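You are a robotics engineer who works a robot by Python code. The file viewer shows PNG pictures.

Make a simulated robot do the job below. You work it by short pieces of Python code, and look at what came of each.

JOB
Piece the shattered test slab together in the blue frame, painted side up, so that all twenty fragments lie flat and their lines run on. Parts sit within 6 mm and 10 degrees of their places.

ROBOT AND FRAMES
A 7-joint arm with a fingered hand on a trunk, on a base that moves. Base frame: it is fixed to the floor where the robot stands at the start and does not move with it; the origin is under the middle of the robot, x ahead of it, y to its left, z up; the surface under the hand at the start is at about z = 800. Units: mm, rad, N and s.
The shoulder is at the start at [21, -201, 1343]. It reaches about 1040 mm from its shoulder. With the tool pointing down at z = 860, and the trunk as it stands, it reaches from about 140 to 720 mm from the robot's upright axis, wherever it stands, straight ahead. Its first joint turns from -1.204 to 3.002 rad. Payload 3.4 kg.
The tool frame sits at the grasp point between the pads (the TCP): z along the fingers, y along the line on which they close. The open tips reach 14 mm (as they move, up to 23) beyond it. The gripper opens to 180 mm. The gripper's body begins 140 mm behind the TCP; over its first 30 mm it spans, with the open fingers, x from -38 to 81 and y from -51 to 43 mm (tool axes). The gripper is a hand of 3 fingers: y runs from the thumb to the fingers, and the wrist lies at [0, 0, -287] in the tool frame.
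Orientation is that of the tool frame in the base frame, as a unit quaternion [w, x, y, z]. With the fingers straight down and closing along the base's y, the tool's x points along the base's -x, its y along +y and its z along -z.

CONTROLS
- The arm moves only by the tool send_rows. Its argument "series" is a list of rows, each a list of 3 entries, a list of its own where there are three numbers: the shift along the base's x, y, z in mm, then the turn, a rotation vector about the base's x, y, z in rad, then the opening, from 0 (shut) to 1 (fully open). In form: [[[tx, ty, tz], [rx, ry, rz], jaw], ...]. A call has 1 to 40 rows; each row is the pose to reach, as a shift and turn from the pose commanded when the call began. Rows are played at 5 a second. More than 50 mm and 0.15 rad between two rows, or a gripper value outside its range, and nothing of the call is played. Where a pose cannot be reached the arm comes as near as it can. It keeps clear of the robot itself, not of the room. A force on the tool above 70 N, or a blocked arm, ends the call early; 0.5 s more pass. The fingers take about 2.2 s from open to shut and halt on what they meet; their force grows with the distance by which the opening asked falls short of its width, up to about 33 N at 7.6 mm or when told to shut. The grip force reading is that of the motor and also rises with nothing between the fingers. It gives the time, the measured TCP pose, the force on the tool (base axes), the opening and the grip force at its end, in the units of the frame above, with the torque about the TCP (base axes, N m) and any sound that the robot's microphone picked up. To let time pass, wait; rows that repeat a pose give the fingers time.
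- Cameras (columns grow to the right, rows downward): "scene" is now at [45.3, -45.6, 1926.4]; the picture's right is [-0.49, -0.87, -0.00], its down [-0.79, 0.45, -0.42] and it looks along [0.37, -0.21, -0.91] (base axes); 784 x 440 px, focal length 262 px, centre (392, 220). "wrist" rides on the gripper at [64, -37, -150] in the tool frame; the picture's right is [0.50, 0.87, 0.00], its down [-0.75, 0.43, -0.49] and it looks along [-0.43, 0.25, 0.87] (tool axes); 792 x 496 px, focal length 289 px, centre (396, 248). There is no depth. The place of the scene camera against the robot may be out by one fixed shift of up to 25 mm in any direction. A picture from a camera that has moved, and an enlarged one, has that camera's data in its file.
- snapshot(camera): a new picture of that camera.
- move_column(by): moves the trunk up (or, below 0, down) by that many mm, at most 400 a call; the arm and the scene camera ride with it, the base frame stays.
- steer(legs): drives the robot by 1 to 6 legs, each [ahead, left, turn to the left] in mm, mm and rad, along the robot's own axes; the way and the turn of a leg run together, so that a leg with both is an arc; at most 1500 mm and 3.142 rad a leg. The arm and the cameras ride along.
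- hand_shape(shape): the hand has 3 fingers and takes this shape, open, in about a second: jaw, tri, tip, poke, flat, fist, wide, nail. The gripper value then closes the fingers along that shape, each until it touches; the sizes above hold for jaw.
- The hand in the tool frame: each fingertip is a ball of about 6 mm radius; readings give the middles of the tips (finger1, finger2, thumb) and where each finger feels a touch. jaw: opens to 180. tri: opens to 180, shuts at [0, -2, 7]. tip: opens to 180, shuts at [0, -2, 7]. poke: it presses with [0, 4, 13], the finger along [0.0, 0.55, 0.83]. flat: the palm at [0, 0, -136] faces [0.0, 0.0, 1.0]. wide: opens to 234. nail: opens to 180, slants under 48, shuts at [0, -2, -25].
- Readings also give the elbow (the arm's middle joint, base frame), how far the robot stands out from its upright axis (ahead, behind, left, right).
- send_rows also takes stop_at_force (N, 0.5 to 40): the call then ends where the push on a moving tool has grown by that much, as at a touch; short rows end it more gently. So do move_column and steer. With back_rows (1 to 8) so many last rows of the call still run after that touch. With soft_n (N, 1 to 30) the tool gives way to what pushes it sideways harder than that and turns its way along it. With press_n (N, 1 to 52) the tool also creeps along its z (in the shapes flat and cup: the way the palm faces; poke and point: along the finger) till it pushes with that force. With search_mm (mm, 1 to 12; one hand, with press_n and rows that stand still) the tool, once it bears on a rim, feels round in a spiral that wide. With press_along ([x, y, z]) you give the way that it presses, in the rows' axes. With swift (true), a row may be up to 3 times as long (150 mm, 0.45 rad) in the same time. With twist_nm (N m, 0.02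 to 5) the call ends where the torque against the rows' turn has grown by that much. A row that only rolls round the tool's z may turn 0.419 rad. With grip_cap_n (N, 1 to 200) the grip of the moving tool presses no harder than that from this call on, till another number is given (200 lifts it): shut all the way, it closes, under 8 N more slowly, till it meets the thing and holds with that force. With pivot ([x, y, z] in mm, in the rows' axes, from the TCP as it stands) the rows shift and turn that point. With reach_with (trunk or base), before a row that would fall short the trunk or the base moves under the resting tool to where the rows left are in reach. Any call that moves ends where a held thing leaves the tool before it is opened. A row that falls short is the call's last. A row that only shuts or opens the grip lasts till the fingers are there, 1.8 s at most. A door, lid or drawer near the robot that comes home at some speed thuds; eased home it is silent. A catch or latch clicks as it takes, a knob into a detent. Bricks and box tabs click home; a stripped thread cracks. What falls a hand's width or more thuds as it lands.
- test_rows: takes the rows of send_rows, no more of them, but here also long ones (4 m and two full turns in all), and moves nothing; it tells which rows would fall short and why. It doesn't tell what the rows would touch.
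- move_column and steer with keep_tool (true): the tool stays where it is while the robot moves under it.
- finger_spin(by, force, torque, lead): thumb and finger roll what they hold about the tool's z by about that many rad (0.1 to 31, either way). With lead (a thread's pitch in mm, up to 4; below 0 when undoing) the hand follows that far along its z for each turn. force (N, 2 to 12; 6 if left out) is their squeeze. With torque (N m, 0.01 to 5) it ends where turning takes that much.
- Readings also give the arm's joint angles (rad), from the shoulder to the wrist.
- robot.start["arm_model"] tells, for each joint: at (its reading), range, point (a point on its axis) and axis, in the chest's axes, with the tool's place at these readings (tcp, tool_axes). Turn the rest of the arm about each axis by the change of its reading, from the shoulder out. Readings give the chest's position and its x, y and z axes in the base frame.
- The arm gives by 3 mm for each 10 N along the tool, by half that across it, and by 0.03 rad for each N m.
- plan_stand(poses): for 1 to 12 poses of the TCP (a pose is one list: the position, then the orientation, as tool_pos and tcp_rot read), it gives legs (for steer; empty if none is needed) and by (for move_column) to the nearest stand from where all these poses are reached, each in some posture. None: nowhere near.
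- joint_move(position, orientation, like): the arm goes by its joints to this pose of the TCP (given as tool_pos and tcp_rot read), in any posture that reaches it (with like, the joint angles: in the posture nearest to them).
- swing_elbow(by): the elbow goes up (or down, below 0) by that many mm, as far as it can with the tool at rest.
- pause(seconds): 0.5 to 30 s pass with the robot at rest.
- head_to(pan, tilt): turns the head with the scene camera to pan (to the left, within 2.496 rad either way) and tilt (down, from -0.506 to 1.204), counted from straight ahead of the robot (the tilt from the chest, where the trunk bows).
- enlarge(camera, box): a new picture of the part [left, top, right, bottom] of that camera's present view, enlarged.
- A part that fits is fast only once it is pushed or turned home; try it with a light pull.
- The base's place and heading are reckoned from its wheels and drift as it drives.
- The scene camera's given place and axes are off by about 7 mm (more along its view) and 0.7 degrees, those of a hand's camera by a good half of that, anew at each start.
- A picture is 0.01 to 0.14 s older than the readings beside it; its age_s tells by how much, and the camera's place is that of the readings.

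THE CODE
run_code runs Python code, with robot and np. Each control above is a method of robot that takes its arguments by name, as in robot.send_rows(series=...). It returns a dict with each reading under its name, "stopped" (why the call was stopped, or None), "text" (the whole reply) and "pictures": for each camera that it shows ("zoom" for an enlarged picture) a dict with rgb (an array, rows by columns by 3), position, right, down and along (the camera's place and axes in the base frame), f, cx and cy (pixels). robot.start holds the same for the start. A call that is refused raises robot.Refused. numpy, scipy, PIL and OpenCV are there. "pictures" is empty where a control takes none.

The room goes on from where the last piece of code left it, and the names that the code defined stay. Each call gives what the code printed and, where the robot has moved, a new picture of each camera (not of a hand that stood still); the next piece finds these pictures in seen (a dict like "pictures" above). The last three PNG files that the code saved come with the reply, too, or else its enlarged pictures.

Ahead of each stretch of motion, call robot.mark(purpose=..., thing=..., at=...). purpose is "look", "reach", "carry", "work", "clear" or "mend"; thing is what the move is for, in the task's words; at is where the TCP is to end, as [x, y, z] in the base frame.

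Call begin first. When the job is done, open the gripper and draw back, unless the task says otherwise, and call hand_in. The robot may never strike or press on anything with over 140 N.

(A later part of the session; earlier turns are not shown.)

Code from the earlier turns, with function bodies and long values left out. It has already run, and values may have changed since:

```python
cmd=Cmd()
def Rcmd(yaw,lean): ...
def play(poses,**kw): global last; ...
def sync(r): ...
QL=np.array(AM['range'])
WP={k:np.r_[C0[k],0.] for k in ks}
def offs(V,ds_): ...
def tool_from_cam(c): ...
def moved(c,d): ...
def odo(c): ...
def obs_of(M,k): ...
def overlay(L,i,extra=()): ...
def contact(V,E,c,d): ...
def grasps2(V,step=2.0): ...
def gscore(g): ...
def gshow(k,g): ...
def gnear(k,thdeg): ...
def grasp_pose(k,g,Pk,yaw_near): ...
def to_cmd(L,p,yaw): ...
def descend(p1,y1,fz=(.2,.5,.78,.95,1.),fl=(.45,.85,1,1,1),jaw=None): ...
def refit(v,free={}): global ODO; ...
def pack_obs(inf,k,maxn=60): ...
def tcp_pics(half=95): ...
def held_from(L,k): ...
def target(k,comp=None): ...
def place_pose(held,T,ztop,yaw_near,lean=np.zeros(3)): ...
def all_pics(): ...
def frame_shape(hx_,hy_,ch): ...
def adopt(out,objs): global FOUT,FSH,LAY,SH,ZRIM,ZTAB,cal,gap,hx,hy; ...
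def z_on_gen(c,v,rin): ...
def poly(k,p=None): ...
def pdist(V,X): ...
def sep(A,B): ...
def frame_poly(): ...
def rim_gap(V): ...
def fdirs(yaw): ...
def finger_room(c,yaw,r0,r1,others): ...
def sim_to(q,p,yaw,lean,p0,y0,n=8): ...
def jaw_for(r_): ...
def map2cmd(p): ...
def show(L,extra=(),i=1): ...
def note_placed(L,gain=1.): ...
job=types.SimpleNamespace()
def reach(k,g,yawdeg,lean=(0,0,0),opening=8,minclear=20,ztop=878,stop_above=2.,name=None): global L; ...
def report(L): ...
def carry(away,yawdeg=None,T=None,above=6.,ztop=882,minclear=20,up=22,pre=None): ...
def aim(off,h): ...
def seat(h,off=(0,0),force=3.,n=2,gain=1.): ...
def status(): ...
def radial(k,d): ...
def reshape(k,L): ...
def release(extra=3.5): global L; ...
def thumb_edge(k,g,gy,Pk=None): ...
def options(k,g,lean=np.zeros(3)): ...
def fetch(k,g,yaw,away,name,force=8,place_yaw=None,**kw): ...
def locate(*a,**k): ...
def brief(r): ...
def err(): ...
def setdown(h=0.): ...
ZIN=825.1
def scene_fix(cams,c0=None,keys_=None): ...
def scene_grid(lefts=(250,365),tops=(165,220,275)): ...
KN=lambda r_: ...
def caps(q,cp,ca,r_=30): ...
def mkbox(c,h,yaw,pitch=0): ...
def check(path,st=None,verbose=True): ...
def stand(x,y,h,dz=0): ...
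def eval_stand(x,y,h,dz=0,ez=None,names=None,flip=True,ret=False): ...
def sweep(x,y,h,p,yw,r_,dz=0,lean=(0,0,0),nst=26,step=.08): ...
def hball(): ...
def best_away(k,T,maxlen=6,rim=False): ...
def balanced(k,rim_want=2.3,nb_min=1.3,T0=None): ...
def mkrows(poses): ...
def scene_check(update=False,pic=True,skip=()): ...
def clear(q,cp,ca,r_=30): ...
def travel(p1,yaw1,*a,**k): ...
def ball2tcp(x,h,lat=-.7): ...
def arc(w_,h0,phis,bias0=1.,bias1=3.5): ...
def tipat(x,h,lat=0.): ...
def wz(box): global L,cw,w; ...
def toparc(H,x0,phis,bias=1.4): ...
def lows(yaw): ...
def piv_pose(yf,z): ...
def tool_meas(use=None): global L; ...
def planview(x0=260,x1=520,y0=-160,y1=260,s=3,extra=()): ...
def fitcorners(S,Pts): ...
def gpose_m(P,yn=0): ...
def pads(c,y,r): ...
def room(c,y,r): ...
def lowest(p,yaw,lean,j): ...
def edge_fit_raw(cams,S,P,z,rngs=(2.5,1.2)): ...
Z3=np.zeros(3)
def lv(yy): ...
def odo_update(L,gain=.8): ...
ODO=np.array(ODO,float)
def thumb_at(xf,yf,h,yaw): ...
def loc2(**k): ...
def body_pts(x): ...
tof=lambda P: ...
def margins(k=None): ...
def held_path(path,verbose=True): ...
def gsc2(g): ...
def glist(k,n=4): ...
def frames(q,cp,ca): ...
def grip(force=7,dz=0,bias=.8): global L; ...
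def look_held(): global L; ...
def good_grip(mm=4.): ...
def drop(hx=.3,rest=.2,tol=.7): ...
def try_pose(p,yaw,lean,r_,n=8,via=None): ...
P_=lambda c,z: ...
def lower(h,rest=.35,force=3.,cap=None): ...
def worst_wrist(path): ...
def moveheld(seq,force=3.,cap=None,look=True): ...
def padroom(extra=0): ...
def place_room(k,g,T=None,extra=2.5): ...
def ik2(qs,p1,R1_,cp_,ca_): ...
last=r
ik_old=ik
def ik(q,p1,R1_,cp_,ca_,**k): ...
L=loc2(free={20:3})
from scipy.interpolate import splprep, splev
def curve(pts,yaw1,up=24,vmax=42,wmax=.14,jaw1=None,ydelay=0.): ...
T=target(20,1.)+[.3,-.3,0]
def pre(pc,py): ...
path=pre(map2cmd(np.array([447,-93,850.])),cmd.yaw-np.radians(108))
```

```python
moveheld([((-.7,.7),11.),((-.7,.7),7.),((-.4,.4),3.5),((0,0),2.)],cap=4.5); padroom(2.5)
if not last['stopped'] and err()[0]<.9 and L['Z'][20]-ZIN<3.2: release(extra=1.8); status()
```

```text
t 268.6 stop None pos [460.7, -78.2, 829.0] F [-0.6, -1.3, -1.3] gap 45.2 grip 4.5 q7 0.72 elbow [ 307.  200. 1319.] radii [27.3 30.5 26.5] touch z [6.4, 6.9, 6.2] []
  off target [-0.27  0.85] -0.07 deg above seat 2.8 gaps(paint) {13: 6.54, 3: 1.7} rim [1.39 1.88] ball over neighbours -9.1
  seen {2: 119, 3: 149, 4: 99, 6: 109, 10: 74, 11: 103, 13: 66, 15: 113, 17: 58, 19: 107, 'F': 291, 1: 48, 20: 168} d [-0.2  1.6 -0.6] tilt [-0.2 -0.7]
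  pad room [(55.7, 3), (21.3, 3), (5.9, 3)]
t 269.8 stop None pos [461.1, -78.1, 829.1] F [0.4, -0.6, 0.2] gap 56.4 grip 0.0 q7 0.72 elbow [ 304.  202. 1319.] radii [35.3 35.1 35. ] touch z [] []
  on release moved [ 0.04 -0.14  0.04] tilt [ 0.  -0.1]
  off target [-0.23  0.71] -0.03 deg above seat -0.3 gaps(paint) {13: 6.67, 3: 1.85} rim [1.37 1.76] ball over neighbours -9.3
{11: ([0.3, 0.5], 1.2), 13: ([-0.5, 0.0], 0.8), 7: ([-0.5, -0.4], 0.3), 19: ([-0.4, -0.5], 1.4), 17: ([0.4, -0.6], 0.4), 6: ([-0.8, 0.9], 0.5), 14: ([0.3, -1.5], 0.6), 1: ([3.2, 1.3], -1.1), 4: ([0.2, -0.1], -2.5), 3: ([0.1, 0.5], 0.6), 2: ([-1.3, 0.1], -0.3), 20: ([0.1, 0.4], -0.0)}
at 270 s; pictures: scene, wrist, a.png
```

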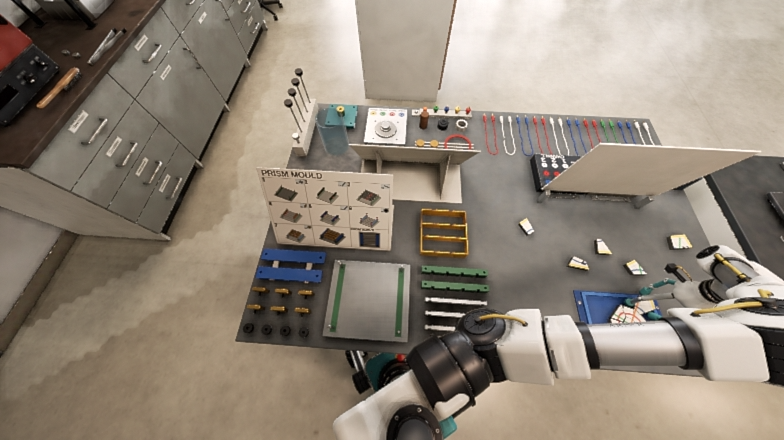

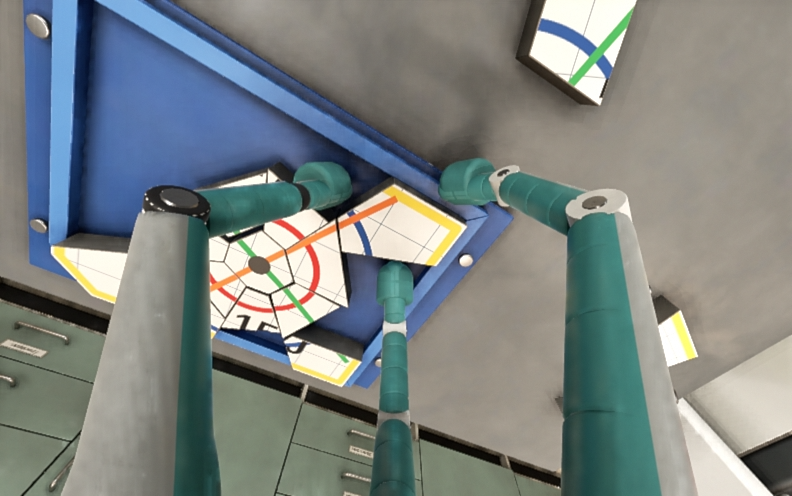

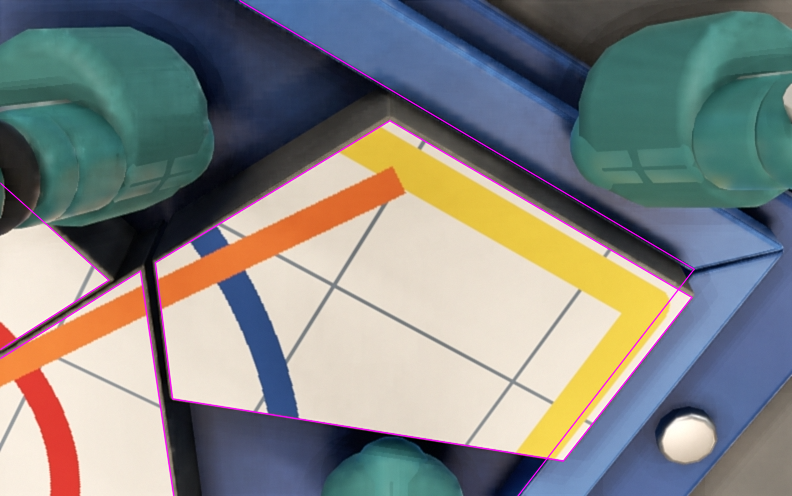

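```python
def reach(k,g,yawdeg,opening=8,minclear=20,ztop=862,stop_above=1.5,name=None,up=22):
    global L
    job.k=k; job.g=g; job.lean=np.zeros(3); job.name=name or 'slab fragment %d'%k
    gp,gy=grasp_pose(k,g,WP[k],np.radians(yawdeg)); pc=map2cmd(gp+[0,0,stop_above]); gy-=ODO[2]
    print('pick yaw %.0f'%np.degrees(gy),'f1,f2,thumb on',thumb_edge(k,g,gy),'room',np.round(finger_room(gp[:2],gy,g['r'],g['r']+opening,[j for j in range(1,21) if j!=k]),1))
    path=travel(pc+[0,0,26],gy,jaw_for(g['r']+opening),job.lean,ztop=ztop,up=up); p,y,ln,j=path[-1]
    path[-1]=(p-[0,0,6],y,ln,j); path+=[(pc+[0,0,7],y,ln,j),(pc+[0,0,1],y,ln,j),(pc,y,ln,j)]
    m,ok=check(path); assert m>=minclear and ok
    robot.mark(purpose='reach',thing=job.name,at=pc.tolist()); r=play(path)
    if r['stopped']: print(r['text']); sync(r)
    L=loc2(free={k:4}); show(L); print('  seen',list(L['P']),np.round(L['d'][:3],1))
    gp,gy=grasp_pose(k,g,L['P'][k],L['yaw']); print('to grip',np.round(gp-L['p'],2),'%.1f deg'%np.degrees(gy-L['yaw']))
g=gnear(9,74); gshow(9,g); print(place_room(9,g))
reach(9,g,-196); assert not last['stopped']
reshape(9,L); grip(8,bias=0)
```

```text
9 (3, 2, 0) th 74 r 24.9 mg [18.7 26.7 15.8] dev [ 18.  20. -22.] c [2.9 5. ] score 26
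[(2, 28.5, 20), (3, -25.1, 20), (0, -20.2, 13)]
pick yaw -196 f1,f2,thumb on [0, 2, 3] room [46.2 94.5 99. ]
check 12 rows {'table': (46, 'm30')} q7 0.73..1.40 ikerr 0.3 | every row is in reach
t 273.1 stop None pos [580.3, 99.9, 822.0] F [0.0, -0.2, -0.3] gap 54.6 grip 0.0 q7 1.57 elbow [ 372.  256. 1382.] radii [33.  34.5 33.8] touch z [] []
  tool-cmd [-4.  -4.1  0.4] {9: ([0.0, 0.4, 0.0], 157, 0.09)}
  seen [2, 3, 4, 6, 7, 8, 9, 10, 11, 13, 14, 17, 18, 19, 20, 'F', 1] [-0.4 -1.3  1.1]
to grip [ 1.6   1.65 -0.37] -0.2 deg
reshape 9 [[-0.13, -0.12], [0.15, -0.16], [-0.1, -0.08], [-0.03, -0.1]]
t 274.7 stop None pos [581.7, 101.8, 820.1] F [-0.4, 0.5, -0.2] gap 34.4 grip 8.3 q7 1.57 elbow [ 374.  253. 1377.] radii [23.3 21.4 22.2] touch z [7.0, 7.7, 7.0] []
  tool-cmd [-4.6 -5.2 -0.6] {9: ([0.2, -1.8, 2.2], 136, 0.05)}
held [-0.48  6.08  0.84] depth 6.4
contacts (edge, margin, off face) [(0, 18.4, -0.3), (2, 31.0, 1.2), (3, 20.8, -0.3)]
at 275 s; pictures: scene, wrist, a.png
```

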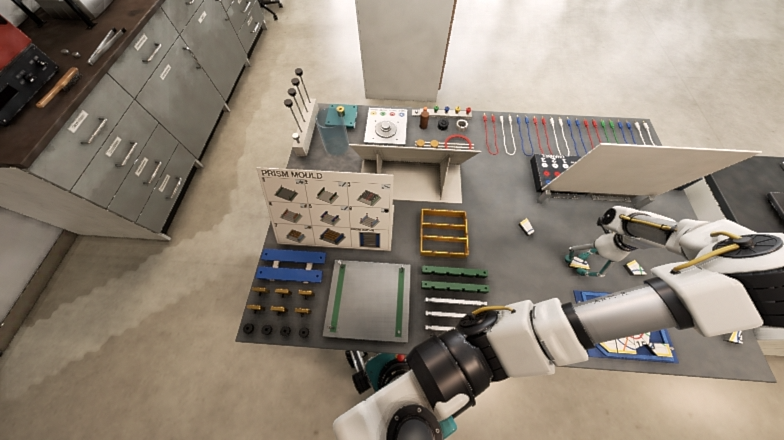

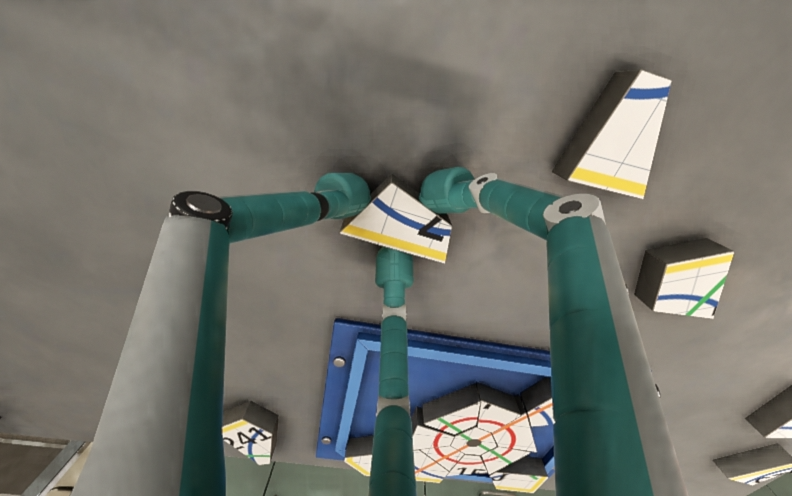

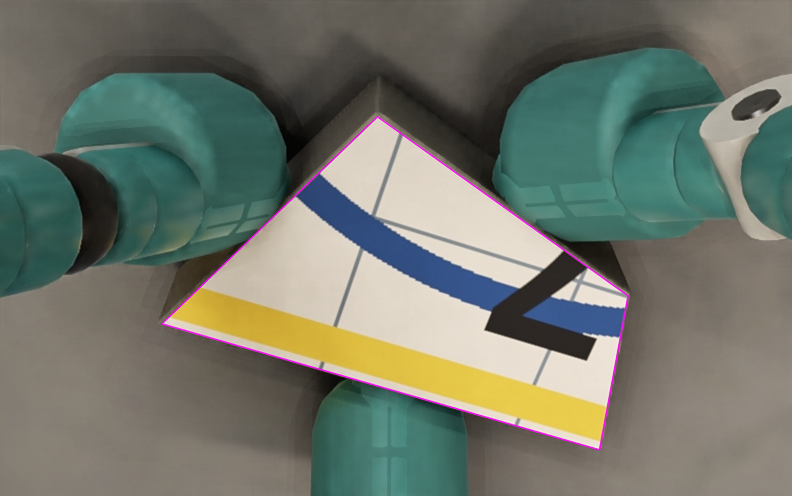

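```python
assert good_grip()
T=balanced(9,rim_want=2.3,nb_min=1.1)
carry((2.,3.),yawdeg=np.degrees(cmd.yaw)+187,T=T,above=6.,ztop=858,up=24); print(last['joint angles']); margins(); print(hball())
```

```text
balanced [-0.66  0.41 -0.02] {13: 1.38, 1: 4.33, 3: 1.29, 20: 1.43} rim [2.22]
check 30 rows {'table': (53, 'm150')} q7 -1.80..1.58 ikerr 0.3 | every row is in reach
t 281.8 stop None pos [461.1, -36.0, 849.4] F [0.3, -0.5, -0.7] gap 33.8 grip 8.3 q7 -1.76 elbow [ 173.  179. 1252.] radii [22.7 23.3 22.2] touch z [7.0, 7.4, 7.2] []
  off target [2.37 2.38] -0.14 deg above seat 22.2 gaps(paint) {13: 2.44, 1: 5.41, 3: 4.08, 20: 3.82} rim [-0.33] ball over neighbours 9.8
  seen {3: 130, 4: 71, 5: 59, 6: 89, 7: 122, 8: 136, 10: 146, 11: 116, 12: 106, 13: 65, 14: 63, 17: 84, 18: 33, 19: 41, 20: 109, 'F': 192, 1: 70, 9: 126} d [ 0.3 -0.1 -0.8] tilt [0.  0.8]
[1.318, 2.56, -1.686, 1.649, 1.869, -1.23, -1.765]
contacts (edge, margin, off face) [(0, 20.4, 0.3), (2, 30.8, 1.0), (3, 19.7, 0.8)]
[np.float64(12.287464578378717), np.float64(2.9064854333392987), np.float64(12.225537650664137)]
at 282 s; pictures: scene, wrist, a.png
```

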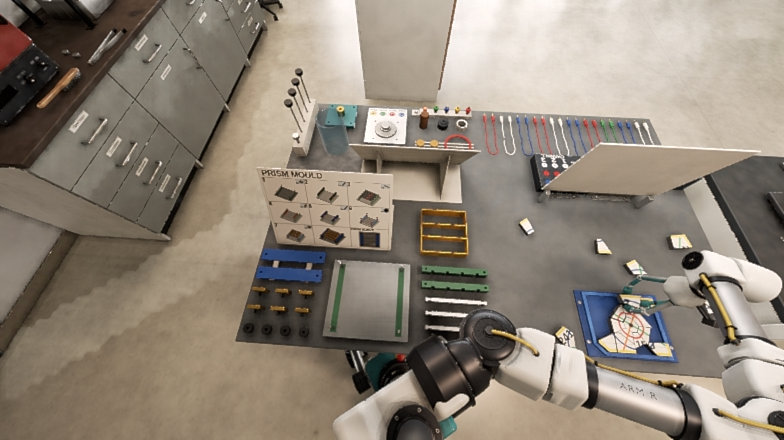

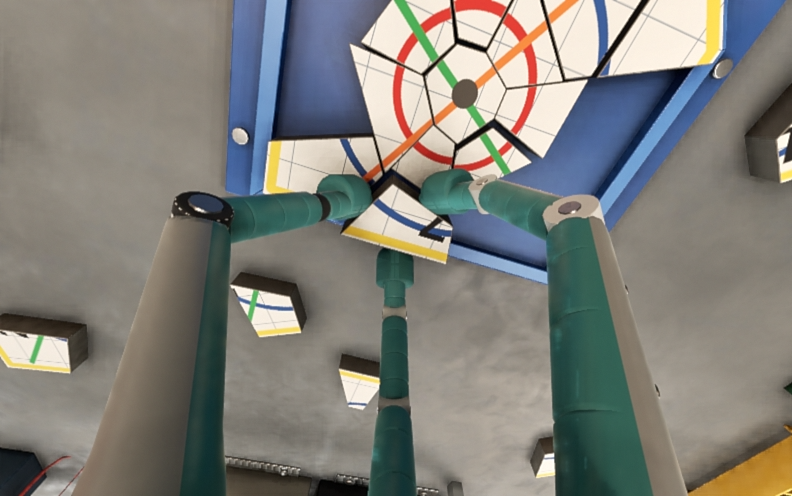

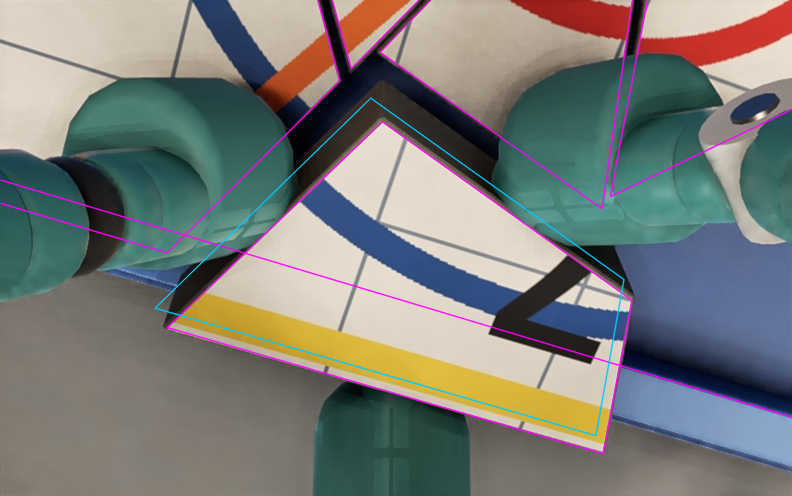

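```python
odo_update(L); h=max(hball()); job.away=np.array([2.4,2.])
lower(h+.6,rest=.25,cap=3.5); margins()
if not last['stopped']:
    seat(h+.1)
    rg=rim_gap(poly(9,L['P'][9])).min(); print('rim',rg)
    if not last['stopped'] and err()[0]<.9 and rg>1.8: release(extra=2.5); status()
```

```text
t 283.1 stop None pos [458.7, -37.3, 840.3] F [-0.1, 0.2, -0.9] gap 32.9 grip 3.6 q7 -1.78 elbow [ 171.  174. 1245.] radii [24.1 23.3 22.2] touch z [6.6, 6.7, 7.2] []
  off target [0.75 1.  ] 0.23 deg above seat 12.8 gaps(paint) {13: 1.36, 1: 4.13, 3: 2.03, 20: 1.97} rim [1.29] ball over neighbours 0.6
  seen {3: 131, 4: 70, 5: 60, 6: 111, 7: 121, 8: 143, 10: 140, 11: 113, 12: 91, 13: 61, 14: 71, 17: 94, 19: 34, 20: 107, 'F': 211, 1: 59, 9: 140} d [-0.5  0.8 -1.1] tilt [ 0.3 -0.3]
contacts (edge, margin, off face) [(0, 18.6, -0.1), (2, 31.1, 1.7), (3, 20.1, 0.0)]
shift [-0.77 -1.   -0.43]
t 283.8 stop None pos [458.5, -38.4, 838.1] F [0.0, 1.3, -0.8] gap 34.2 grip 4.0 q7 -1.77 elbow [ 171.  174. 1245.] radii [24.1 23.3 22.2] touch z [7.3, 7.3, 7.3] []
  off target [-0.12  0.47] 0.15 deg above seat 12.3 gaps(paint) {13: 1.15, 1: 3.43, 3: 1.32, 20: 1.11} rim [2.23] ball over neighbours 0.1
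  seen {3: 133, 4: 72, 5: 54, 6: 114, 7: 123, 8: 139, 10: 140, 11: 115, 12: 95, 13: 58, 14: 73, 17: 95, 19: 39, 20: 105, 'F': 210, 1: 58, 9: 142} d [-1.   0.5 -1.3] tilt [-0.   0.2]
rim 2.2340909120891324
t 285.0 stop None pos [458.3, -38.0, 837.8] F [0.8, -0.1, 0.1] gap 46.0 grip 0.1 q7 -1.77 elbow [ 171.  174. 1245.] radii [28.8 28.8 29.2] touch z [] []
  on release moved [ 0.22 -0.37 -0.21] tilt [-0.4  0.2]
  off target [0.09 0.1 ] -0.06 deg above seat 0.3 gaps(paint) {13: 1.26, 1: 3.73, 3: 1.86, 20: 1.28} rim [2.09] ball over neighbours -0.2
{11: ([0.8, 0.7], 0.5), 13: ([-0.2, 0.3], 0.4), 7: ([0.2, -0.1], 0.8), 19: ([-0.4, -0.5], 1.4), 17: ([0.9, -0.4], 0.4), 6: ([0.2, 1.0], 0.8), 14: ([0.2, -1.3], 0.7), 1: ([4.0, 1.5], -1.1), 4: ([1.2, 0.0], -2.0), 3: ([0.7, 0.3], -0.5), 2: ([-1.3, 0.1], -0.3), 20: ([0.8, 0.3], 0.5), 9: ([-0.6, 0.5], -0.1)}
at 285 s; pictures: scene, wrist, a.png
```

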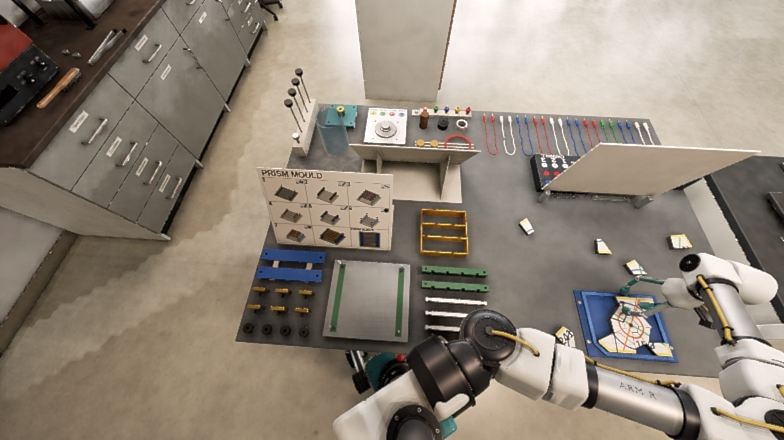

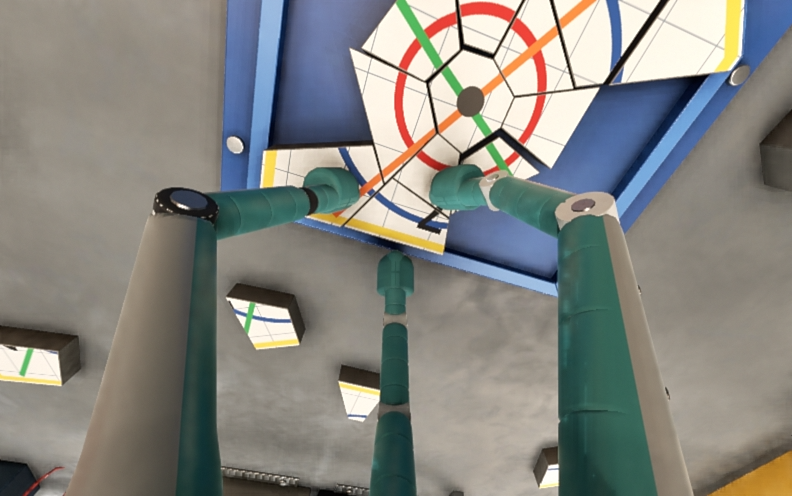

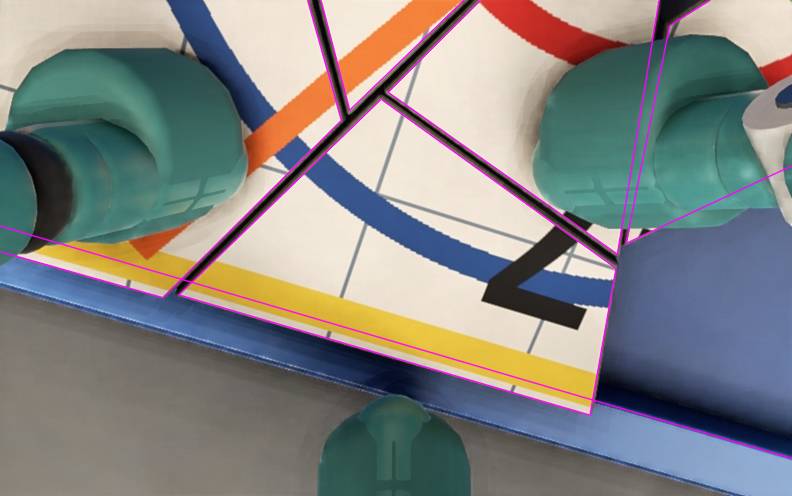

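```python
g=gnear(18,29); gshow(18,g); print(place_room(18,g))
reach(18,g,-1,up=14); assert not last['stopped']; print(last['joint angles'])
reshape(18,L); grip(9,bias=0)
```

```text
18 (4, 3, 1) th 29 r 29.5 mg [ 8.2 32.7 11.2] dev [-14.  18.  -1.] c [7.7 2.9] score 22
[(3, 26.9, 1), (4, 2.9, 9), (1, -15.6, 1)]
pick yaw -1 f1,f2,thumb on [3, 4, 1] room [99.  99.  39.6]
check 12 rows {'table': (31, 'm150')} q7 -2.44..-1.80 ikerr 39.9 | would fall short: row 6, 7, 8, 9, 10, 11, 12 (row 6: joint 2, 5 at its end (1 is at the shoulder); short by 26.0 mm and 0.017 rad; another posture of the arm reaches the last pose; with reach_with the robot looks for a place from which the rows are in reach)
Traceback (most recent call last):
  File "code156", line 2, in <module>
    reach(18,g,-1,up=14); assert not last['stopped']; print(last['joint angles'])
    ~~~~~^^^^^^^^^^^^^^^
  File "code153", line 8, in reach
    m,ok=check(path); assert m>=minclear and ok
                             ^^^^^^^^^^^^^^^^^^
AssertionError
at 285 s; pictures: scene, wrist
```

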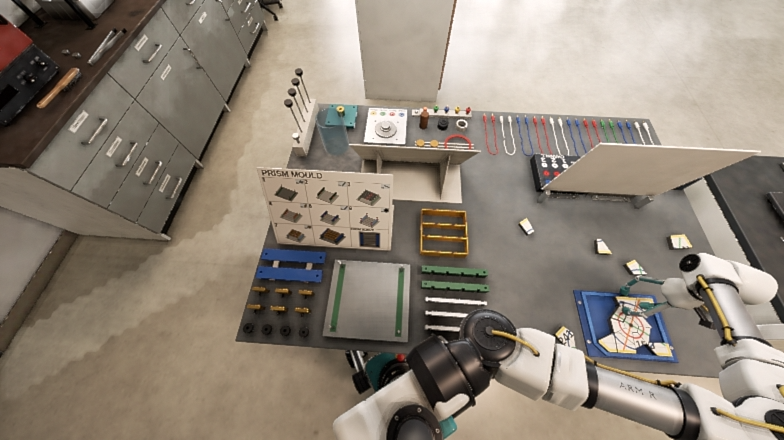

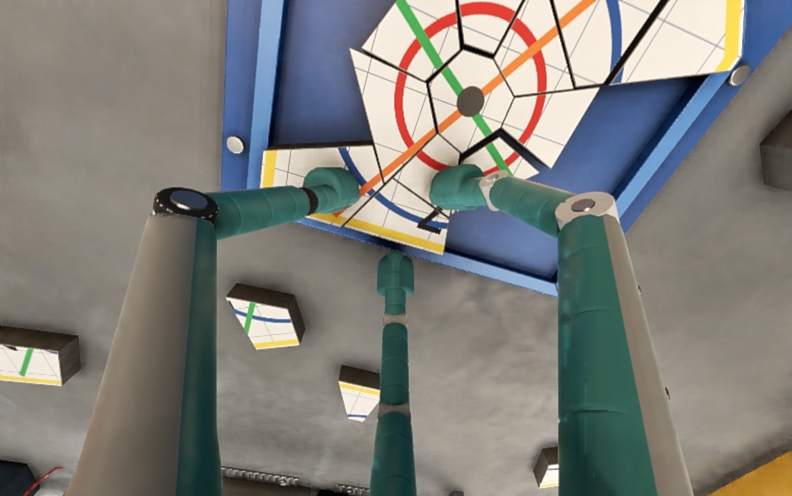

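```python
gp,gy=grasp_pose(18,g,WP[18],np.radians(-1)); pg=map2cmd(gp)
cpL,caL=np.array(last['chest position']),np.array(last['chest axes']); cpH=np.array([104.,660,1343]); caH=np.array([[0.8073,0.5902,-0.0027],[-0.5902,0.8073,0.0063],[0.0059,-0.0034,1.0]])
def manifold(p,yaw,cp_,ca_,n=60,seed=0):
    rng=np.random.default_rng(seed); out=[]
    for i in range(n):
        qs=np.array([rng.uniform(-1,2.5),rng.uniform(1.4,2.5),rng.uniform(-2.5,0),rng.uniform(1,2.3),rng.uniform(-2.8,2.8),rng.uniform(-1.5,1.5),rng.uniform(-2.5,2.5)])
        q_,er,el=ik2(qs,p,Rcmd(yaw,Z3).as_matrix(),cp_,ca_)
        if er<1: out.append((q_,el,np.minimum(q_-QL[:,0],QL[:,1]-q_).min()))
    return out
for nm,(cp_,ca_) in (('low',(cpL,caL)),('high',(cpH,caH))):
    M=manifold(pg,gy,cp_,ca_); print(nm)
    for q_,el,mg_ in sorted(M,key=lambda x:x[1][0])[::max(1,len(M)//12)]: print('  ',np.round(q_,2),np.round(el),round(mg_,2))
```

```text
low
   [ 0.18  2.56 -2.15  2.48  1.13  0.28 -0.95] [ 372.  323. 1445.] 0.01
   [ 0.18  2.56 -2.15  2.48  1.13  0.28 -0.95] [ 372.  323. 1445.] 0.01
   [ 0.18  2.56 -2.15  2.48  1.13  0.28 -0.95] [ 372.  323. 1445.] 0.01
   [ 0.18  2.56 -2.15  2.48  1.13  0.28 -0.95] [ 372.  323. 1445.] 0.01
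   [ 0.18  2.56 -2.15  2.48  1.13  0.28 -0.95] [ 372.  323. 1445.] 0.01
   [ 0.18  2.56 -2.15  2.48  1.13  0.28 -0.95] [ 372.  323. 1445.] 0.01
   [ 0.18  2.56 -2.15  2.48  1.13  0.28 -0.95] [ 372.  323. 1445.] 0.01
   [ 0.18  2.56 -2.15  2.48  1.13  0.28 -0.95] [ 372.  323. 1445.] 0.01
   [ 0.18  2.56 -2.15  2.48  1.13  0.28 -0.95] [ 372.  323. 1445.] 0.01
   [-0.14  2.43 -2.04  2.49  1.41  0.56 -1.14] [ 470.  347. 1407.] 0.02
   [-0.29  2.34 -1.89  2.13 -2.   -0.7   2.5 ] [ 510.  347. 1370.] 0.22
   [-0.52  2.28 -1.83  2.12 -1.86 -0.88  2.4 ] [ 551.  359. 1327.] 0.28
   [ 2.14  0.93  1.48  2.11 -1.66 -1.21  2.32] [ 603.  378. 1231.] 0.4
high
   [ 1.28  2.56 -2.49  2.28  0.87 -0.63 -0.96] [ 122.  147. 1406.] 0.01
   [ 1.33  2.56 -2.35  1.94 -1.73  0.65  1.59] [ 123.  145. 1394.] 0.01
   [ 1.33  2.56 -2.35  1.94 -1.73  0.65  1.59] [ 123.  145. 1394.] 0.01
   [ 1.2   2.48 -2.51  2.27  0.8  -0.53 -0.84] [ 154.  143. 1425.] 0.05
   [ 0.93  2.27 -2.56  2.19  0.27 -0.23 -0.18] [ 249.  144. 1460.] 0.01
   [ 0.87  2.22 -2.55  2.13 -0.01 -0.16  0.14] [ 271.  147. 1463.] 0.01
   [ 0.82  2.18 -2.53  2.06 -0.4  -0.09  0.56] [ 289.  150. 1464.] 0.04
   [ 0.79  2.16 -2.46  1.97 -0.98 -0.    1.18] [ 301.  151. 1463.] 0.11
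   [ 0.42  2.01 -1.99  2.07 -2.82  0.11 -2.99] [ 390.  181. 1464.] 0.01
   [ 0.41  2.01 -1.99  2.08 -2.85  0.11 -2.95] [ 391.  181. 1464.] 0.01
   [ 0.05  1.93 -1.93  1.93 -1.6  -0.29  2.12] [ 438.  202. 1448.] 0.58
   [-0.41  1.9  -1.62  1.93 -1.5  -0.45  2.13] [ 482.  230. 1428.] 0.58
   [-0.51  1.92 -1.4   2.27  2.36  0.5  -1.72] [ 496.  244. 1430.] 0.25
   [-0.7   1.93 -1.27  2.27  2.31  0.57 -1.63] [ 513.  258. 1418.] 0.24
   [-1.14  1.96 -1.11  1.94 -1.38 -0.72  2.2 ] [ 541.  283. 1379.] 0.01
at 285 s; pictures: none, as the robot has not moved
```

```python
def simcol(qs,p,yaw,cp0,ca0,cp1,ca1,n=8):
    for f_ in np.arange(1,n+1)/n:
        ca_=ca0+f_*(ca1-ca0); U,_,Vt=np.linalg.svd(ca_); qs,er,el=ik(qs,p,Rcmd(yaw,Z3).as_matrix(),cp0+f_*(cp1-cp0),U@Vt)
    return qs,er,el
def simline(qs,pa,ya,pb,yb,cp_,ca_,n=8,ez=None):
    mer=0
    for f_ in np.arange(1,n+1)/n:
        qs,er,el=ik(qs,pa+f_*(pb-pa),Rcmd(ya+f_*(yb-ya),Z3).as_matrix(),cp_,ca_,ez=ez); mer=max(mer,er)
    return qs,mer,el
qs=np.array(last['joint angles']); pu=cmd.p+[0,0,16]
q1_,er,el=simcol(qs,pu,cmd.yaw,cpL,caL,cpH,caH); print('raised',np.round(q1_,2),er,el)
for ez in (None,1430,1470,1520):
    q2_=q1_
    if ez: q2_,er,el=ik_old(q1_,pu,Rcmd(cmd.yaw,Z3).as_matrix(),cpH,caH,ez=ez,it=120)
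    q3_,er3,el3=simline(q2_,pu,cmd.yaw,pg,gy,cpH,caH); print(ez,np.round(q2_,2),np.round(el),'->',np.round(q3_,2),round(er3,1),np.round(el3))
```

```text
raised [ 1.48  2.35 -2.14  1.53  1.68 -0.94 -1.65] 0.0017087584231021153 [ 203.37951101  127.09278974 1349.05180679]
None [ 1.48  2.35 -2.14  1.53  1.68 -0.94 -1.65] [ 203.  127. 1349.] -> [ 1.25  2.53 -2.5   2.28  0.85 -0.59 -0.91] 0.1 [ 134.  145. 1414.]
1430 [ 0.93  2.09 -2.15  1.48  2.34 -0.57 -1.93] [ 321.  146. 1428.] -> [-0.15  1.93 -1.64  2.24  2.53  0.37 -1.94] 0.1 [ 462.  220. 1448.]
1470 [ 0.88  2.06 -2.13  1.46  2.42 -0.56 -1.99] [ 333.  150. 1431.] -> [-0.09  1.94 -1.67  2.24  2.56  0.35 -1.98] 0.1 [ 457.  217. 1450.]
1520 [ 0.88  2.06 -2.13  1.46  2.42 -0.56 -1.99] [ 333.  150. 1431.] -> [-0.09  1.94 -1.67  2.24  2.56  0.35 -1.98] 0.1 [ 457.  217. 1450.]
at 285 s; pictures: none, as the robot has not moved
```

```python
robot.mark(purpose='reach',thing='slab fragment 18',at=pg.tolist())
path=travel(cmd.p+[-12,22,22],cmd.yaw+.03,jaw_for(34),Z3,up=9); m,ok=check(path); assert ok
r=play(path)
r=robot.move_column(by=200,keep_tool=True); last=r; brief(r); print(r['joint angles'],r['chest position']); print(np.array(r['tool_pos'])-cmd.p)
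path=travel(pg+[0,0,24],gy,jaw_for(37.5),Z3,ztop=862)+[(pg,gy,Z3,jaw_for(37.5))]; m,ok=check(path)
```

```text
check 4 rows {'table': (65, 'm150')} q7 -1.97..-1.80 ikerr 0.1 | every row is in reach
t 286.3 stop None pos [446.8, -14.5, 859.7] F [0.3, -0.9, 0.3] gap 57.2 grip 0.1 q7 -1.87 elbow [ 200.  207. 1327.] radii [34.4 34.8 34.5] touch z [] []
t 289.9 stop None pos [445.3, -15.4, 859.1] F [-0.5, -0.2, 0.2] gap 57.2 grip 0.0 q7 -1.70 elbow [ 250.  141. 1424.] radii [34.4 34.8 34.9] touch z [] []
[1.127, 2.265, -2.15, 1.649, 1.925, -0.656, -1.695] [103.2, 659.2, 1344.8]
[-3.12536036 -0.74308094 -1.63784696]
check 8 rows {'table': (44, 'm30')} q7 -1.65..-0.80 ikerr 0.2 | every row is in reach
at 290 s; pictures: scene, wrist
```

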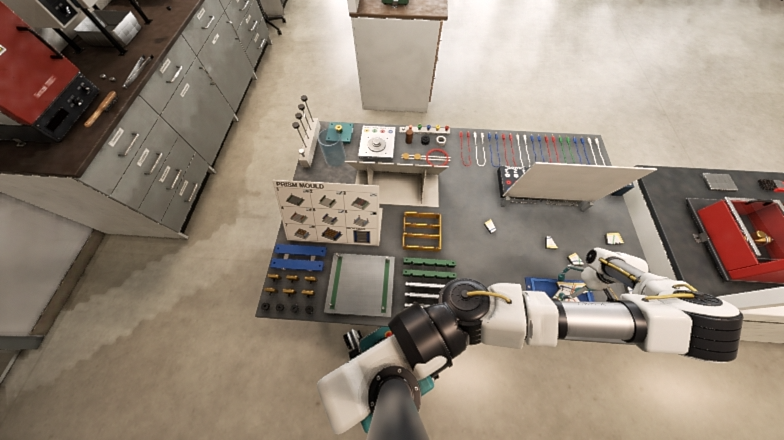

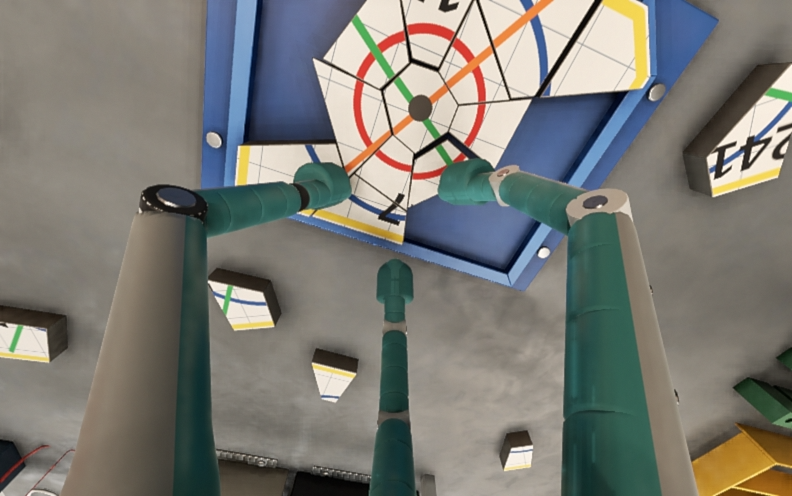

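```python
L=loc2(); odo_update(L); print(ODO)
reach(18,g,-1,up=0); assert not last['stopped']; print(last['joint angles'])
reshape(18,L); grip(9,bias=0)
```

```text
tool-cmd [-4.  -2.9 -1.6] {}
[-1.11509107 -1.52697509 -0.00693558]
pick yaw -1 f1,f2,thumb on [3, 4, 1] room [99.  99.  39.6]
check 10 rows {'table': (46, 'm30')} q7 -1.65..-0.81 ikerr 0.2 | every row is in reach
t 292.2 stop None pos [329.9, 178.9, 821.1] F [-0.2, -0.7, 0.3] gap 63.9 grip 0.1 q7 -0.71 elbow [ 177.  149. 1442.] radii [37.1 38.2 38.3] touch z [] []
  tool-cmd [-1.7 -4.2 -0.8] {18: ([-0.2, -0.6, 0.1], 155, 0.09)}
  seen [6, 7, 8, 9, 14, 17, 18, 'F', 1] [-0.6 -1.7  0.4]
to grip [1.84 2.41 0.8 ] 0.2 deg
[1.124, 2.438, -2.538, 2.269, 0.691, -0.445, -0.714]
reshape 18 [[-0.1, 0.01], [-0.03, -0.05], [-0.08, -0.09], [-0.05, -0.06], [-0.05, -0.06]]
t 293.7 stop None pos [332.7, 183.3, 821.5] F [0.2, 0.3, -0.3] gap 45.4 grip 9.2 q7 -0.71 elbow [ 177.  149. 1442.] radii [27.6 28.1 28.9] touch z [6.9, 7.3, 6.5] []
  tool-cmd [-1.7 -3.6 -1.1] {18: ([-0.0, -0.2, -0.2], 136, 0.1)}
held [ 7.63 -3.84  1.4 ] depth 5.8
contacts (edge, margin, off face) [(3, 28.7, 1.0), (4, 10.9, 1.6), (1, 11.3, 0.7)]
at 294 s; pictures: scene, wrist, a.png
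```

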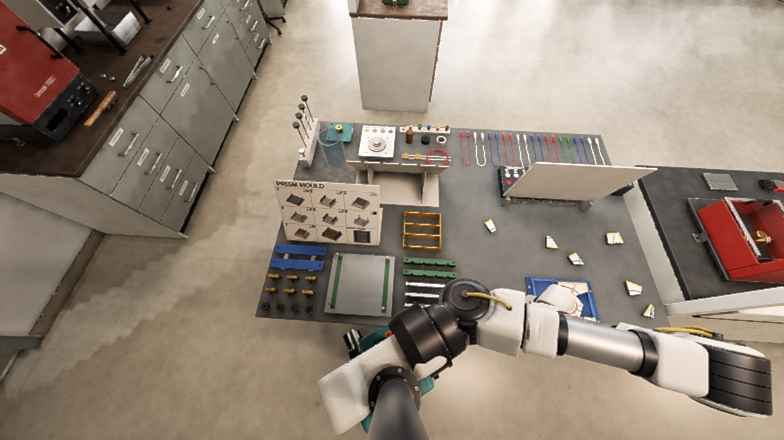

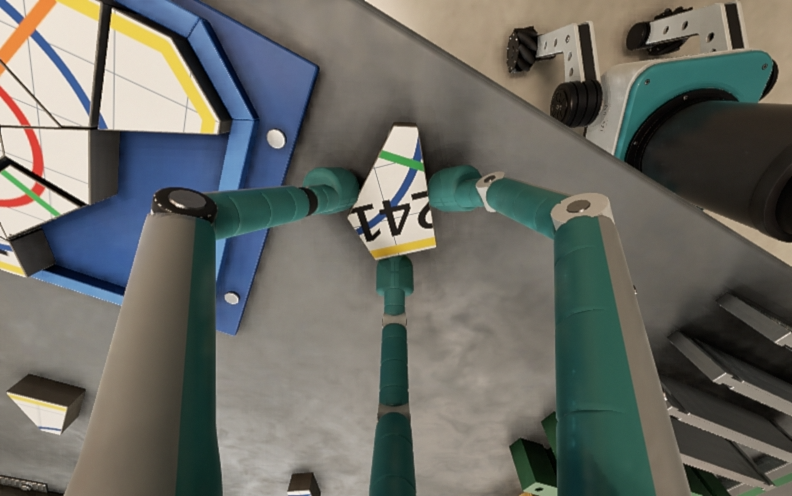

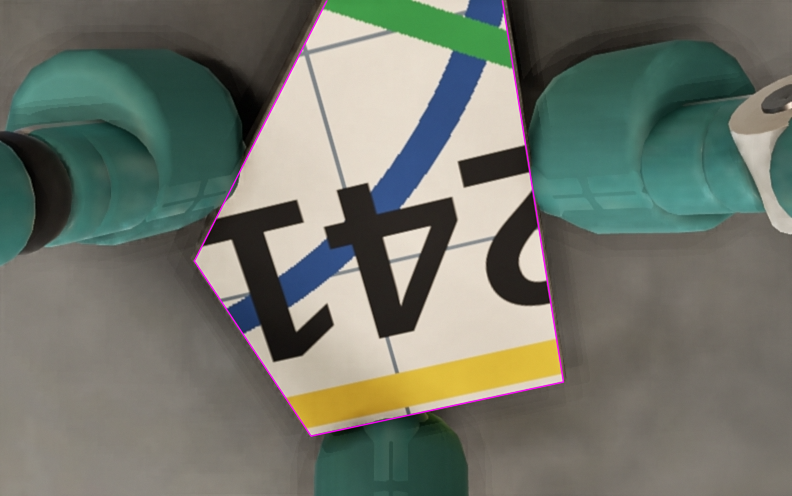

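```python
assert good_grip()
T=target(18,1.)+[-.8,-.1,0]
for o in ((0,0),(3.5,4.5)): V=poly(18,T+np.r_[o,0]); print(o,{j:round(sep(V,poly(j)),2) for j in (1,7,9,13)},np.round(rim_gap(V)[rim_gap(V)<9],2))
carry((3.5,4.5),T=T,above=6.,ztop=856,up=24); margins(); print(hball())
```

```text
(0, 0) {1: np.float64(-3.02), 7: np.float64(1.12), 9: np.float64(1.29), 13: np.float64(1.39)} [2.3]
(3.5, 4.5) {1: np.float64(2.68), 7: np.float64(3.48), 9: np.float64(4.61), 13: np.float64(4.71)} [-1.4]
check 9 rows {'table': (54, 'm270')} q7 -1.03..-0.69 ikerr 0.2 | every row is in reach
t 296.7 stop None pos [453.2, 23.2, 848.9] F [0.3, 0.6, -0.6] gap 45.4 grip 8.6 q7 0.17 elbow [ 452.  218. 1456.] radii [25.9 28.1 28.9] touch z [6.7, 7.2, 7.3] []
  off target [1.91 2.59] 0.22 deg above seat 22.5 gaps(paint) {13: 3.31, 7: 2.12, 1: 0.33, 9: 4.0} rim [0.2] ball over neighbours 10.6
  seen {2: 85, 3: 99, 4: 120, 5: 140, 7: 116, 8: 82, 9: 92, 10: 136, 11: 114, 13: 38, 14: 37, 15: 86, 17: 88, 19: 70, 20: 79, 'F': 198, 1: 46, 18: 127} d [-0.9  0.4 -0.5] tilt [-0.   0.2]
contacts (edge, margin, off face) [(3, 27.9, 0.3), (4, 10.6, 1.1), (1, 11.8, 0.6)]
[-9, np.float64(2.45356267212469), np.float64(11.804561147392064)]
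at 297 s; pictures: scene, wrist, a.png
```

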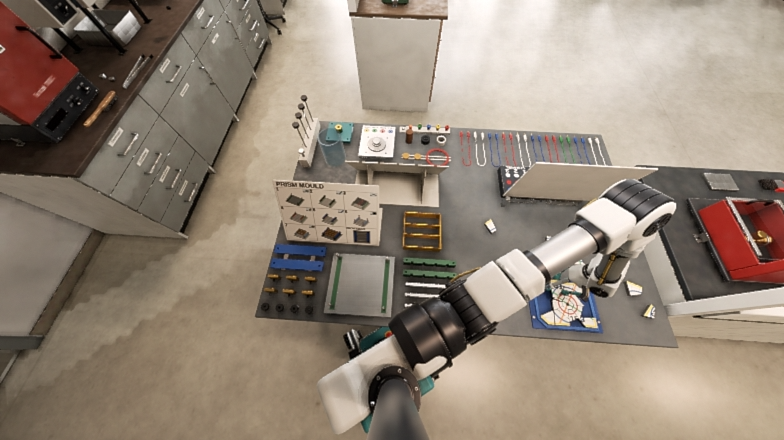

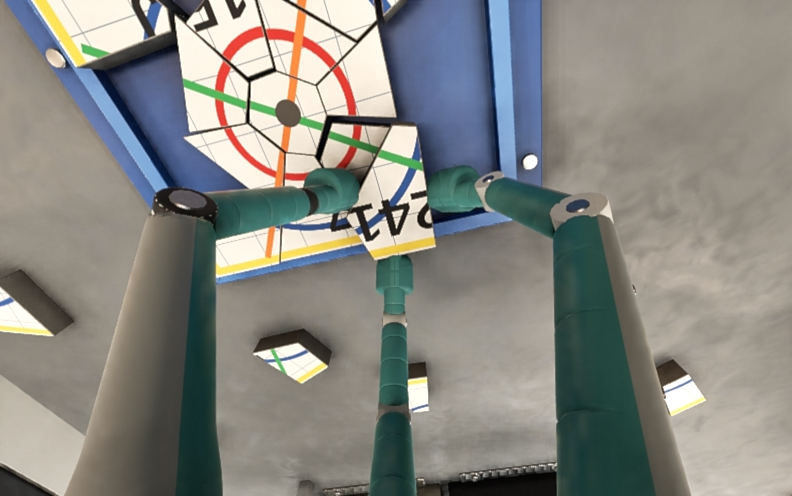

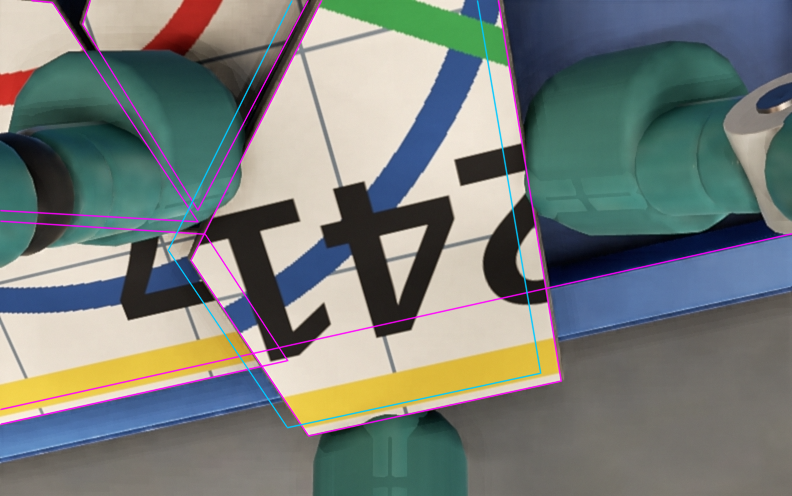

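```python
odo_update(L); h=max(hball())
moveheld([((3.4,4.4),21.5),((3.5,4.5),17),((3.3,4.2),h+1.),((1.8,2.2),h+.7),((.3,.4),h+.6)],cap=4.5); margins(); status()
```

```text
t 298.7 stop None pos [450.7, 21.2, 837.6] F [-0.6, 1.0, 0.1] gap 44.7 grip 4.4 q7 0.16 elbow [ 449.  215. 1447.] radii [25.9 27.6 29.6] touch z [7.2, 7.1, 9.0] []
  off target [-0.04  0.47] -0.58 deg above seat 11.0 gaps(paint) {13: 3.69, 7: 1.0, 1: 0.86, 9: 2.24} rim [2.2] ball over neighbours -0.6
  seen {2: 74, 3: 89, 4: 122, 5: 161, 7: 120, 8: 91, 9: 122, 10: 138, 11: 112, 13: 50, 14: 41, 15: 70, 17: 86, 19: 68, 20: 80, 'F': 196, 1: 54, 18: 135} d [-0.9  1.1 -1.4] tilt [ 0.2 -0.4]
contacts (edge, margin, off face) [(3, 29.1, 0.8), (4, 10.6, 1.1), (1, 11.3, 2.2)]
{11: ([0.9, 0.1], 0.4), 13: ([0.1, -1.0], -0.9), 7: ([0.1, -0.6], 1.1), 19: ([-0.0, -1.0], 0.8), 17: ([1.0, -1.0], 0.2), 6: ([0.2, 1.0], 0.8), 14: ([0.2, -1.3], 0.7), 1: ([2.2, -1.0], -0.6), 4: ([1.2, -0.4], -2.6), 3: ([0.8, -0.4], -0.5), 2: ([-0.5, -0.3], -0.2), 20: ([0.9, -0.1], 0.7), 9: ([-0.3, -0.2], 0.0)}
at 299 s; pictures: scene, wrist, a.png
```

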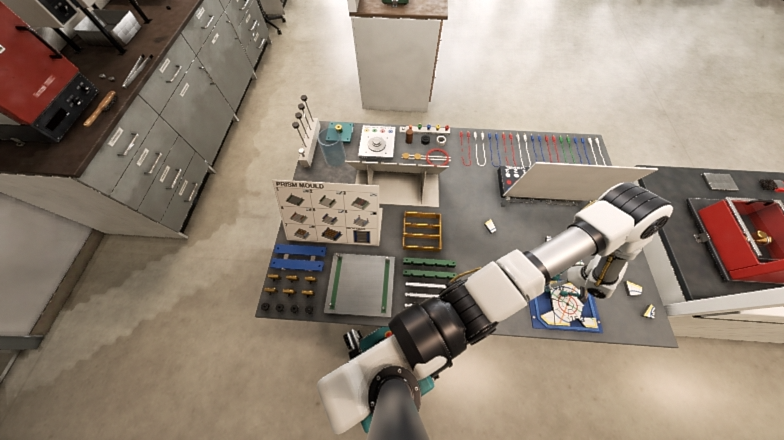

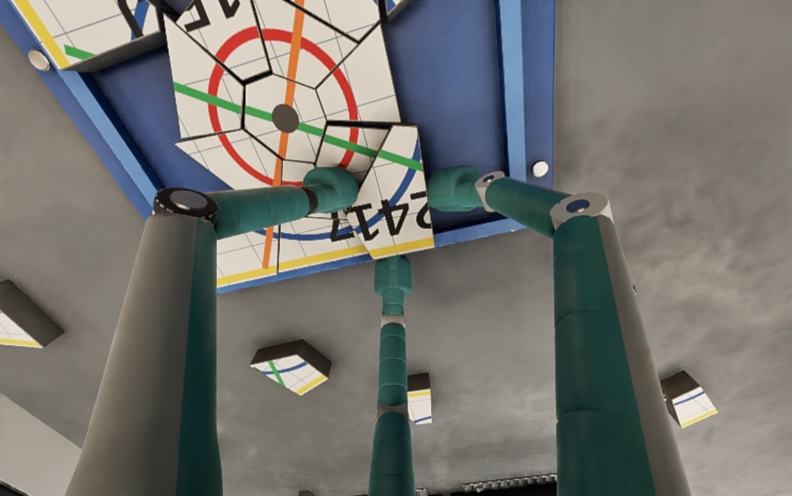

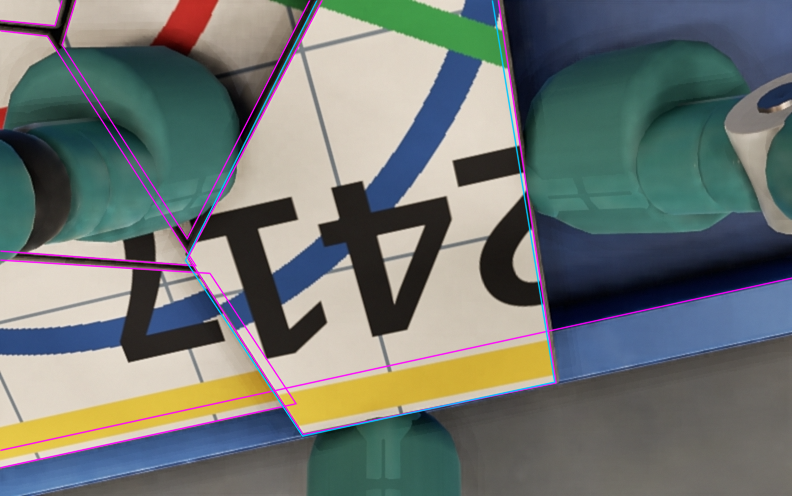

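```python
release(extra=2.5); status()
```

```text
t 299.9 stop None pos [450.4, 20.8, 837.4] F [0.6, 0.3, 1.0] gap 56.7 grip 0.0 q7 0.16 elbow [ 450.  216. 1446.] radii [31.7 33.9 34.5] touch z [None, None, 13.4] []
  on release moved [ 0.2   0.23 -0.03] tilt [0.2 0.3]
  off target [0.16 0.69] -0.62 deg above seat 0.8 gaps(paint) {13: 4.13, 7: 1.14, 1: 1.55, 9: 2.63} rim [1.98] ball over neighbours -0.8
{11: ([1.0, 0.0], 0.4), 13: ([0.2, -1.2], -0.9), 7: ([0.2, -0.7], 1.4), 19: ([0.0, -1.1], 0.8), 17: ([1.1, -1.0], 0.4), 6: ([0.2, 1.0], 0.8), 14: ([0.2, -1.3], 0.7), 1: ([1.9, -1.2], -0.7), 4: ([1.2, -0.5], -2.5), 3: ([0.8, -0.6], -0.8), 2: ([-0.4, -0.3], -0.2), 20: ([0.9, -0.2], 0.5), 9: ([-0.2, -0.3], -0.3), 18: ([-0.6, 0.6], -0.6)}
at 300 s; pictures: scene, wrist, a.png
```

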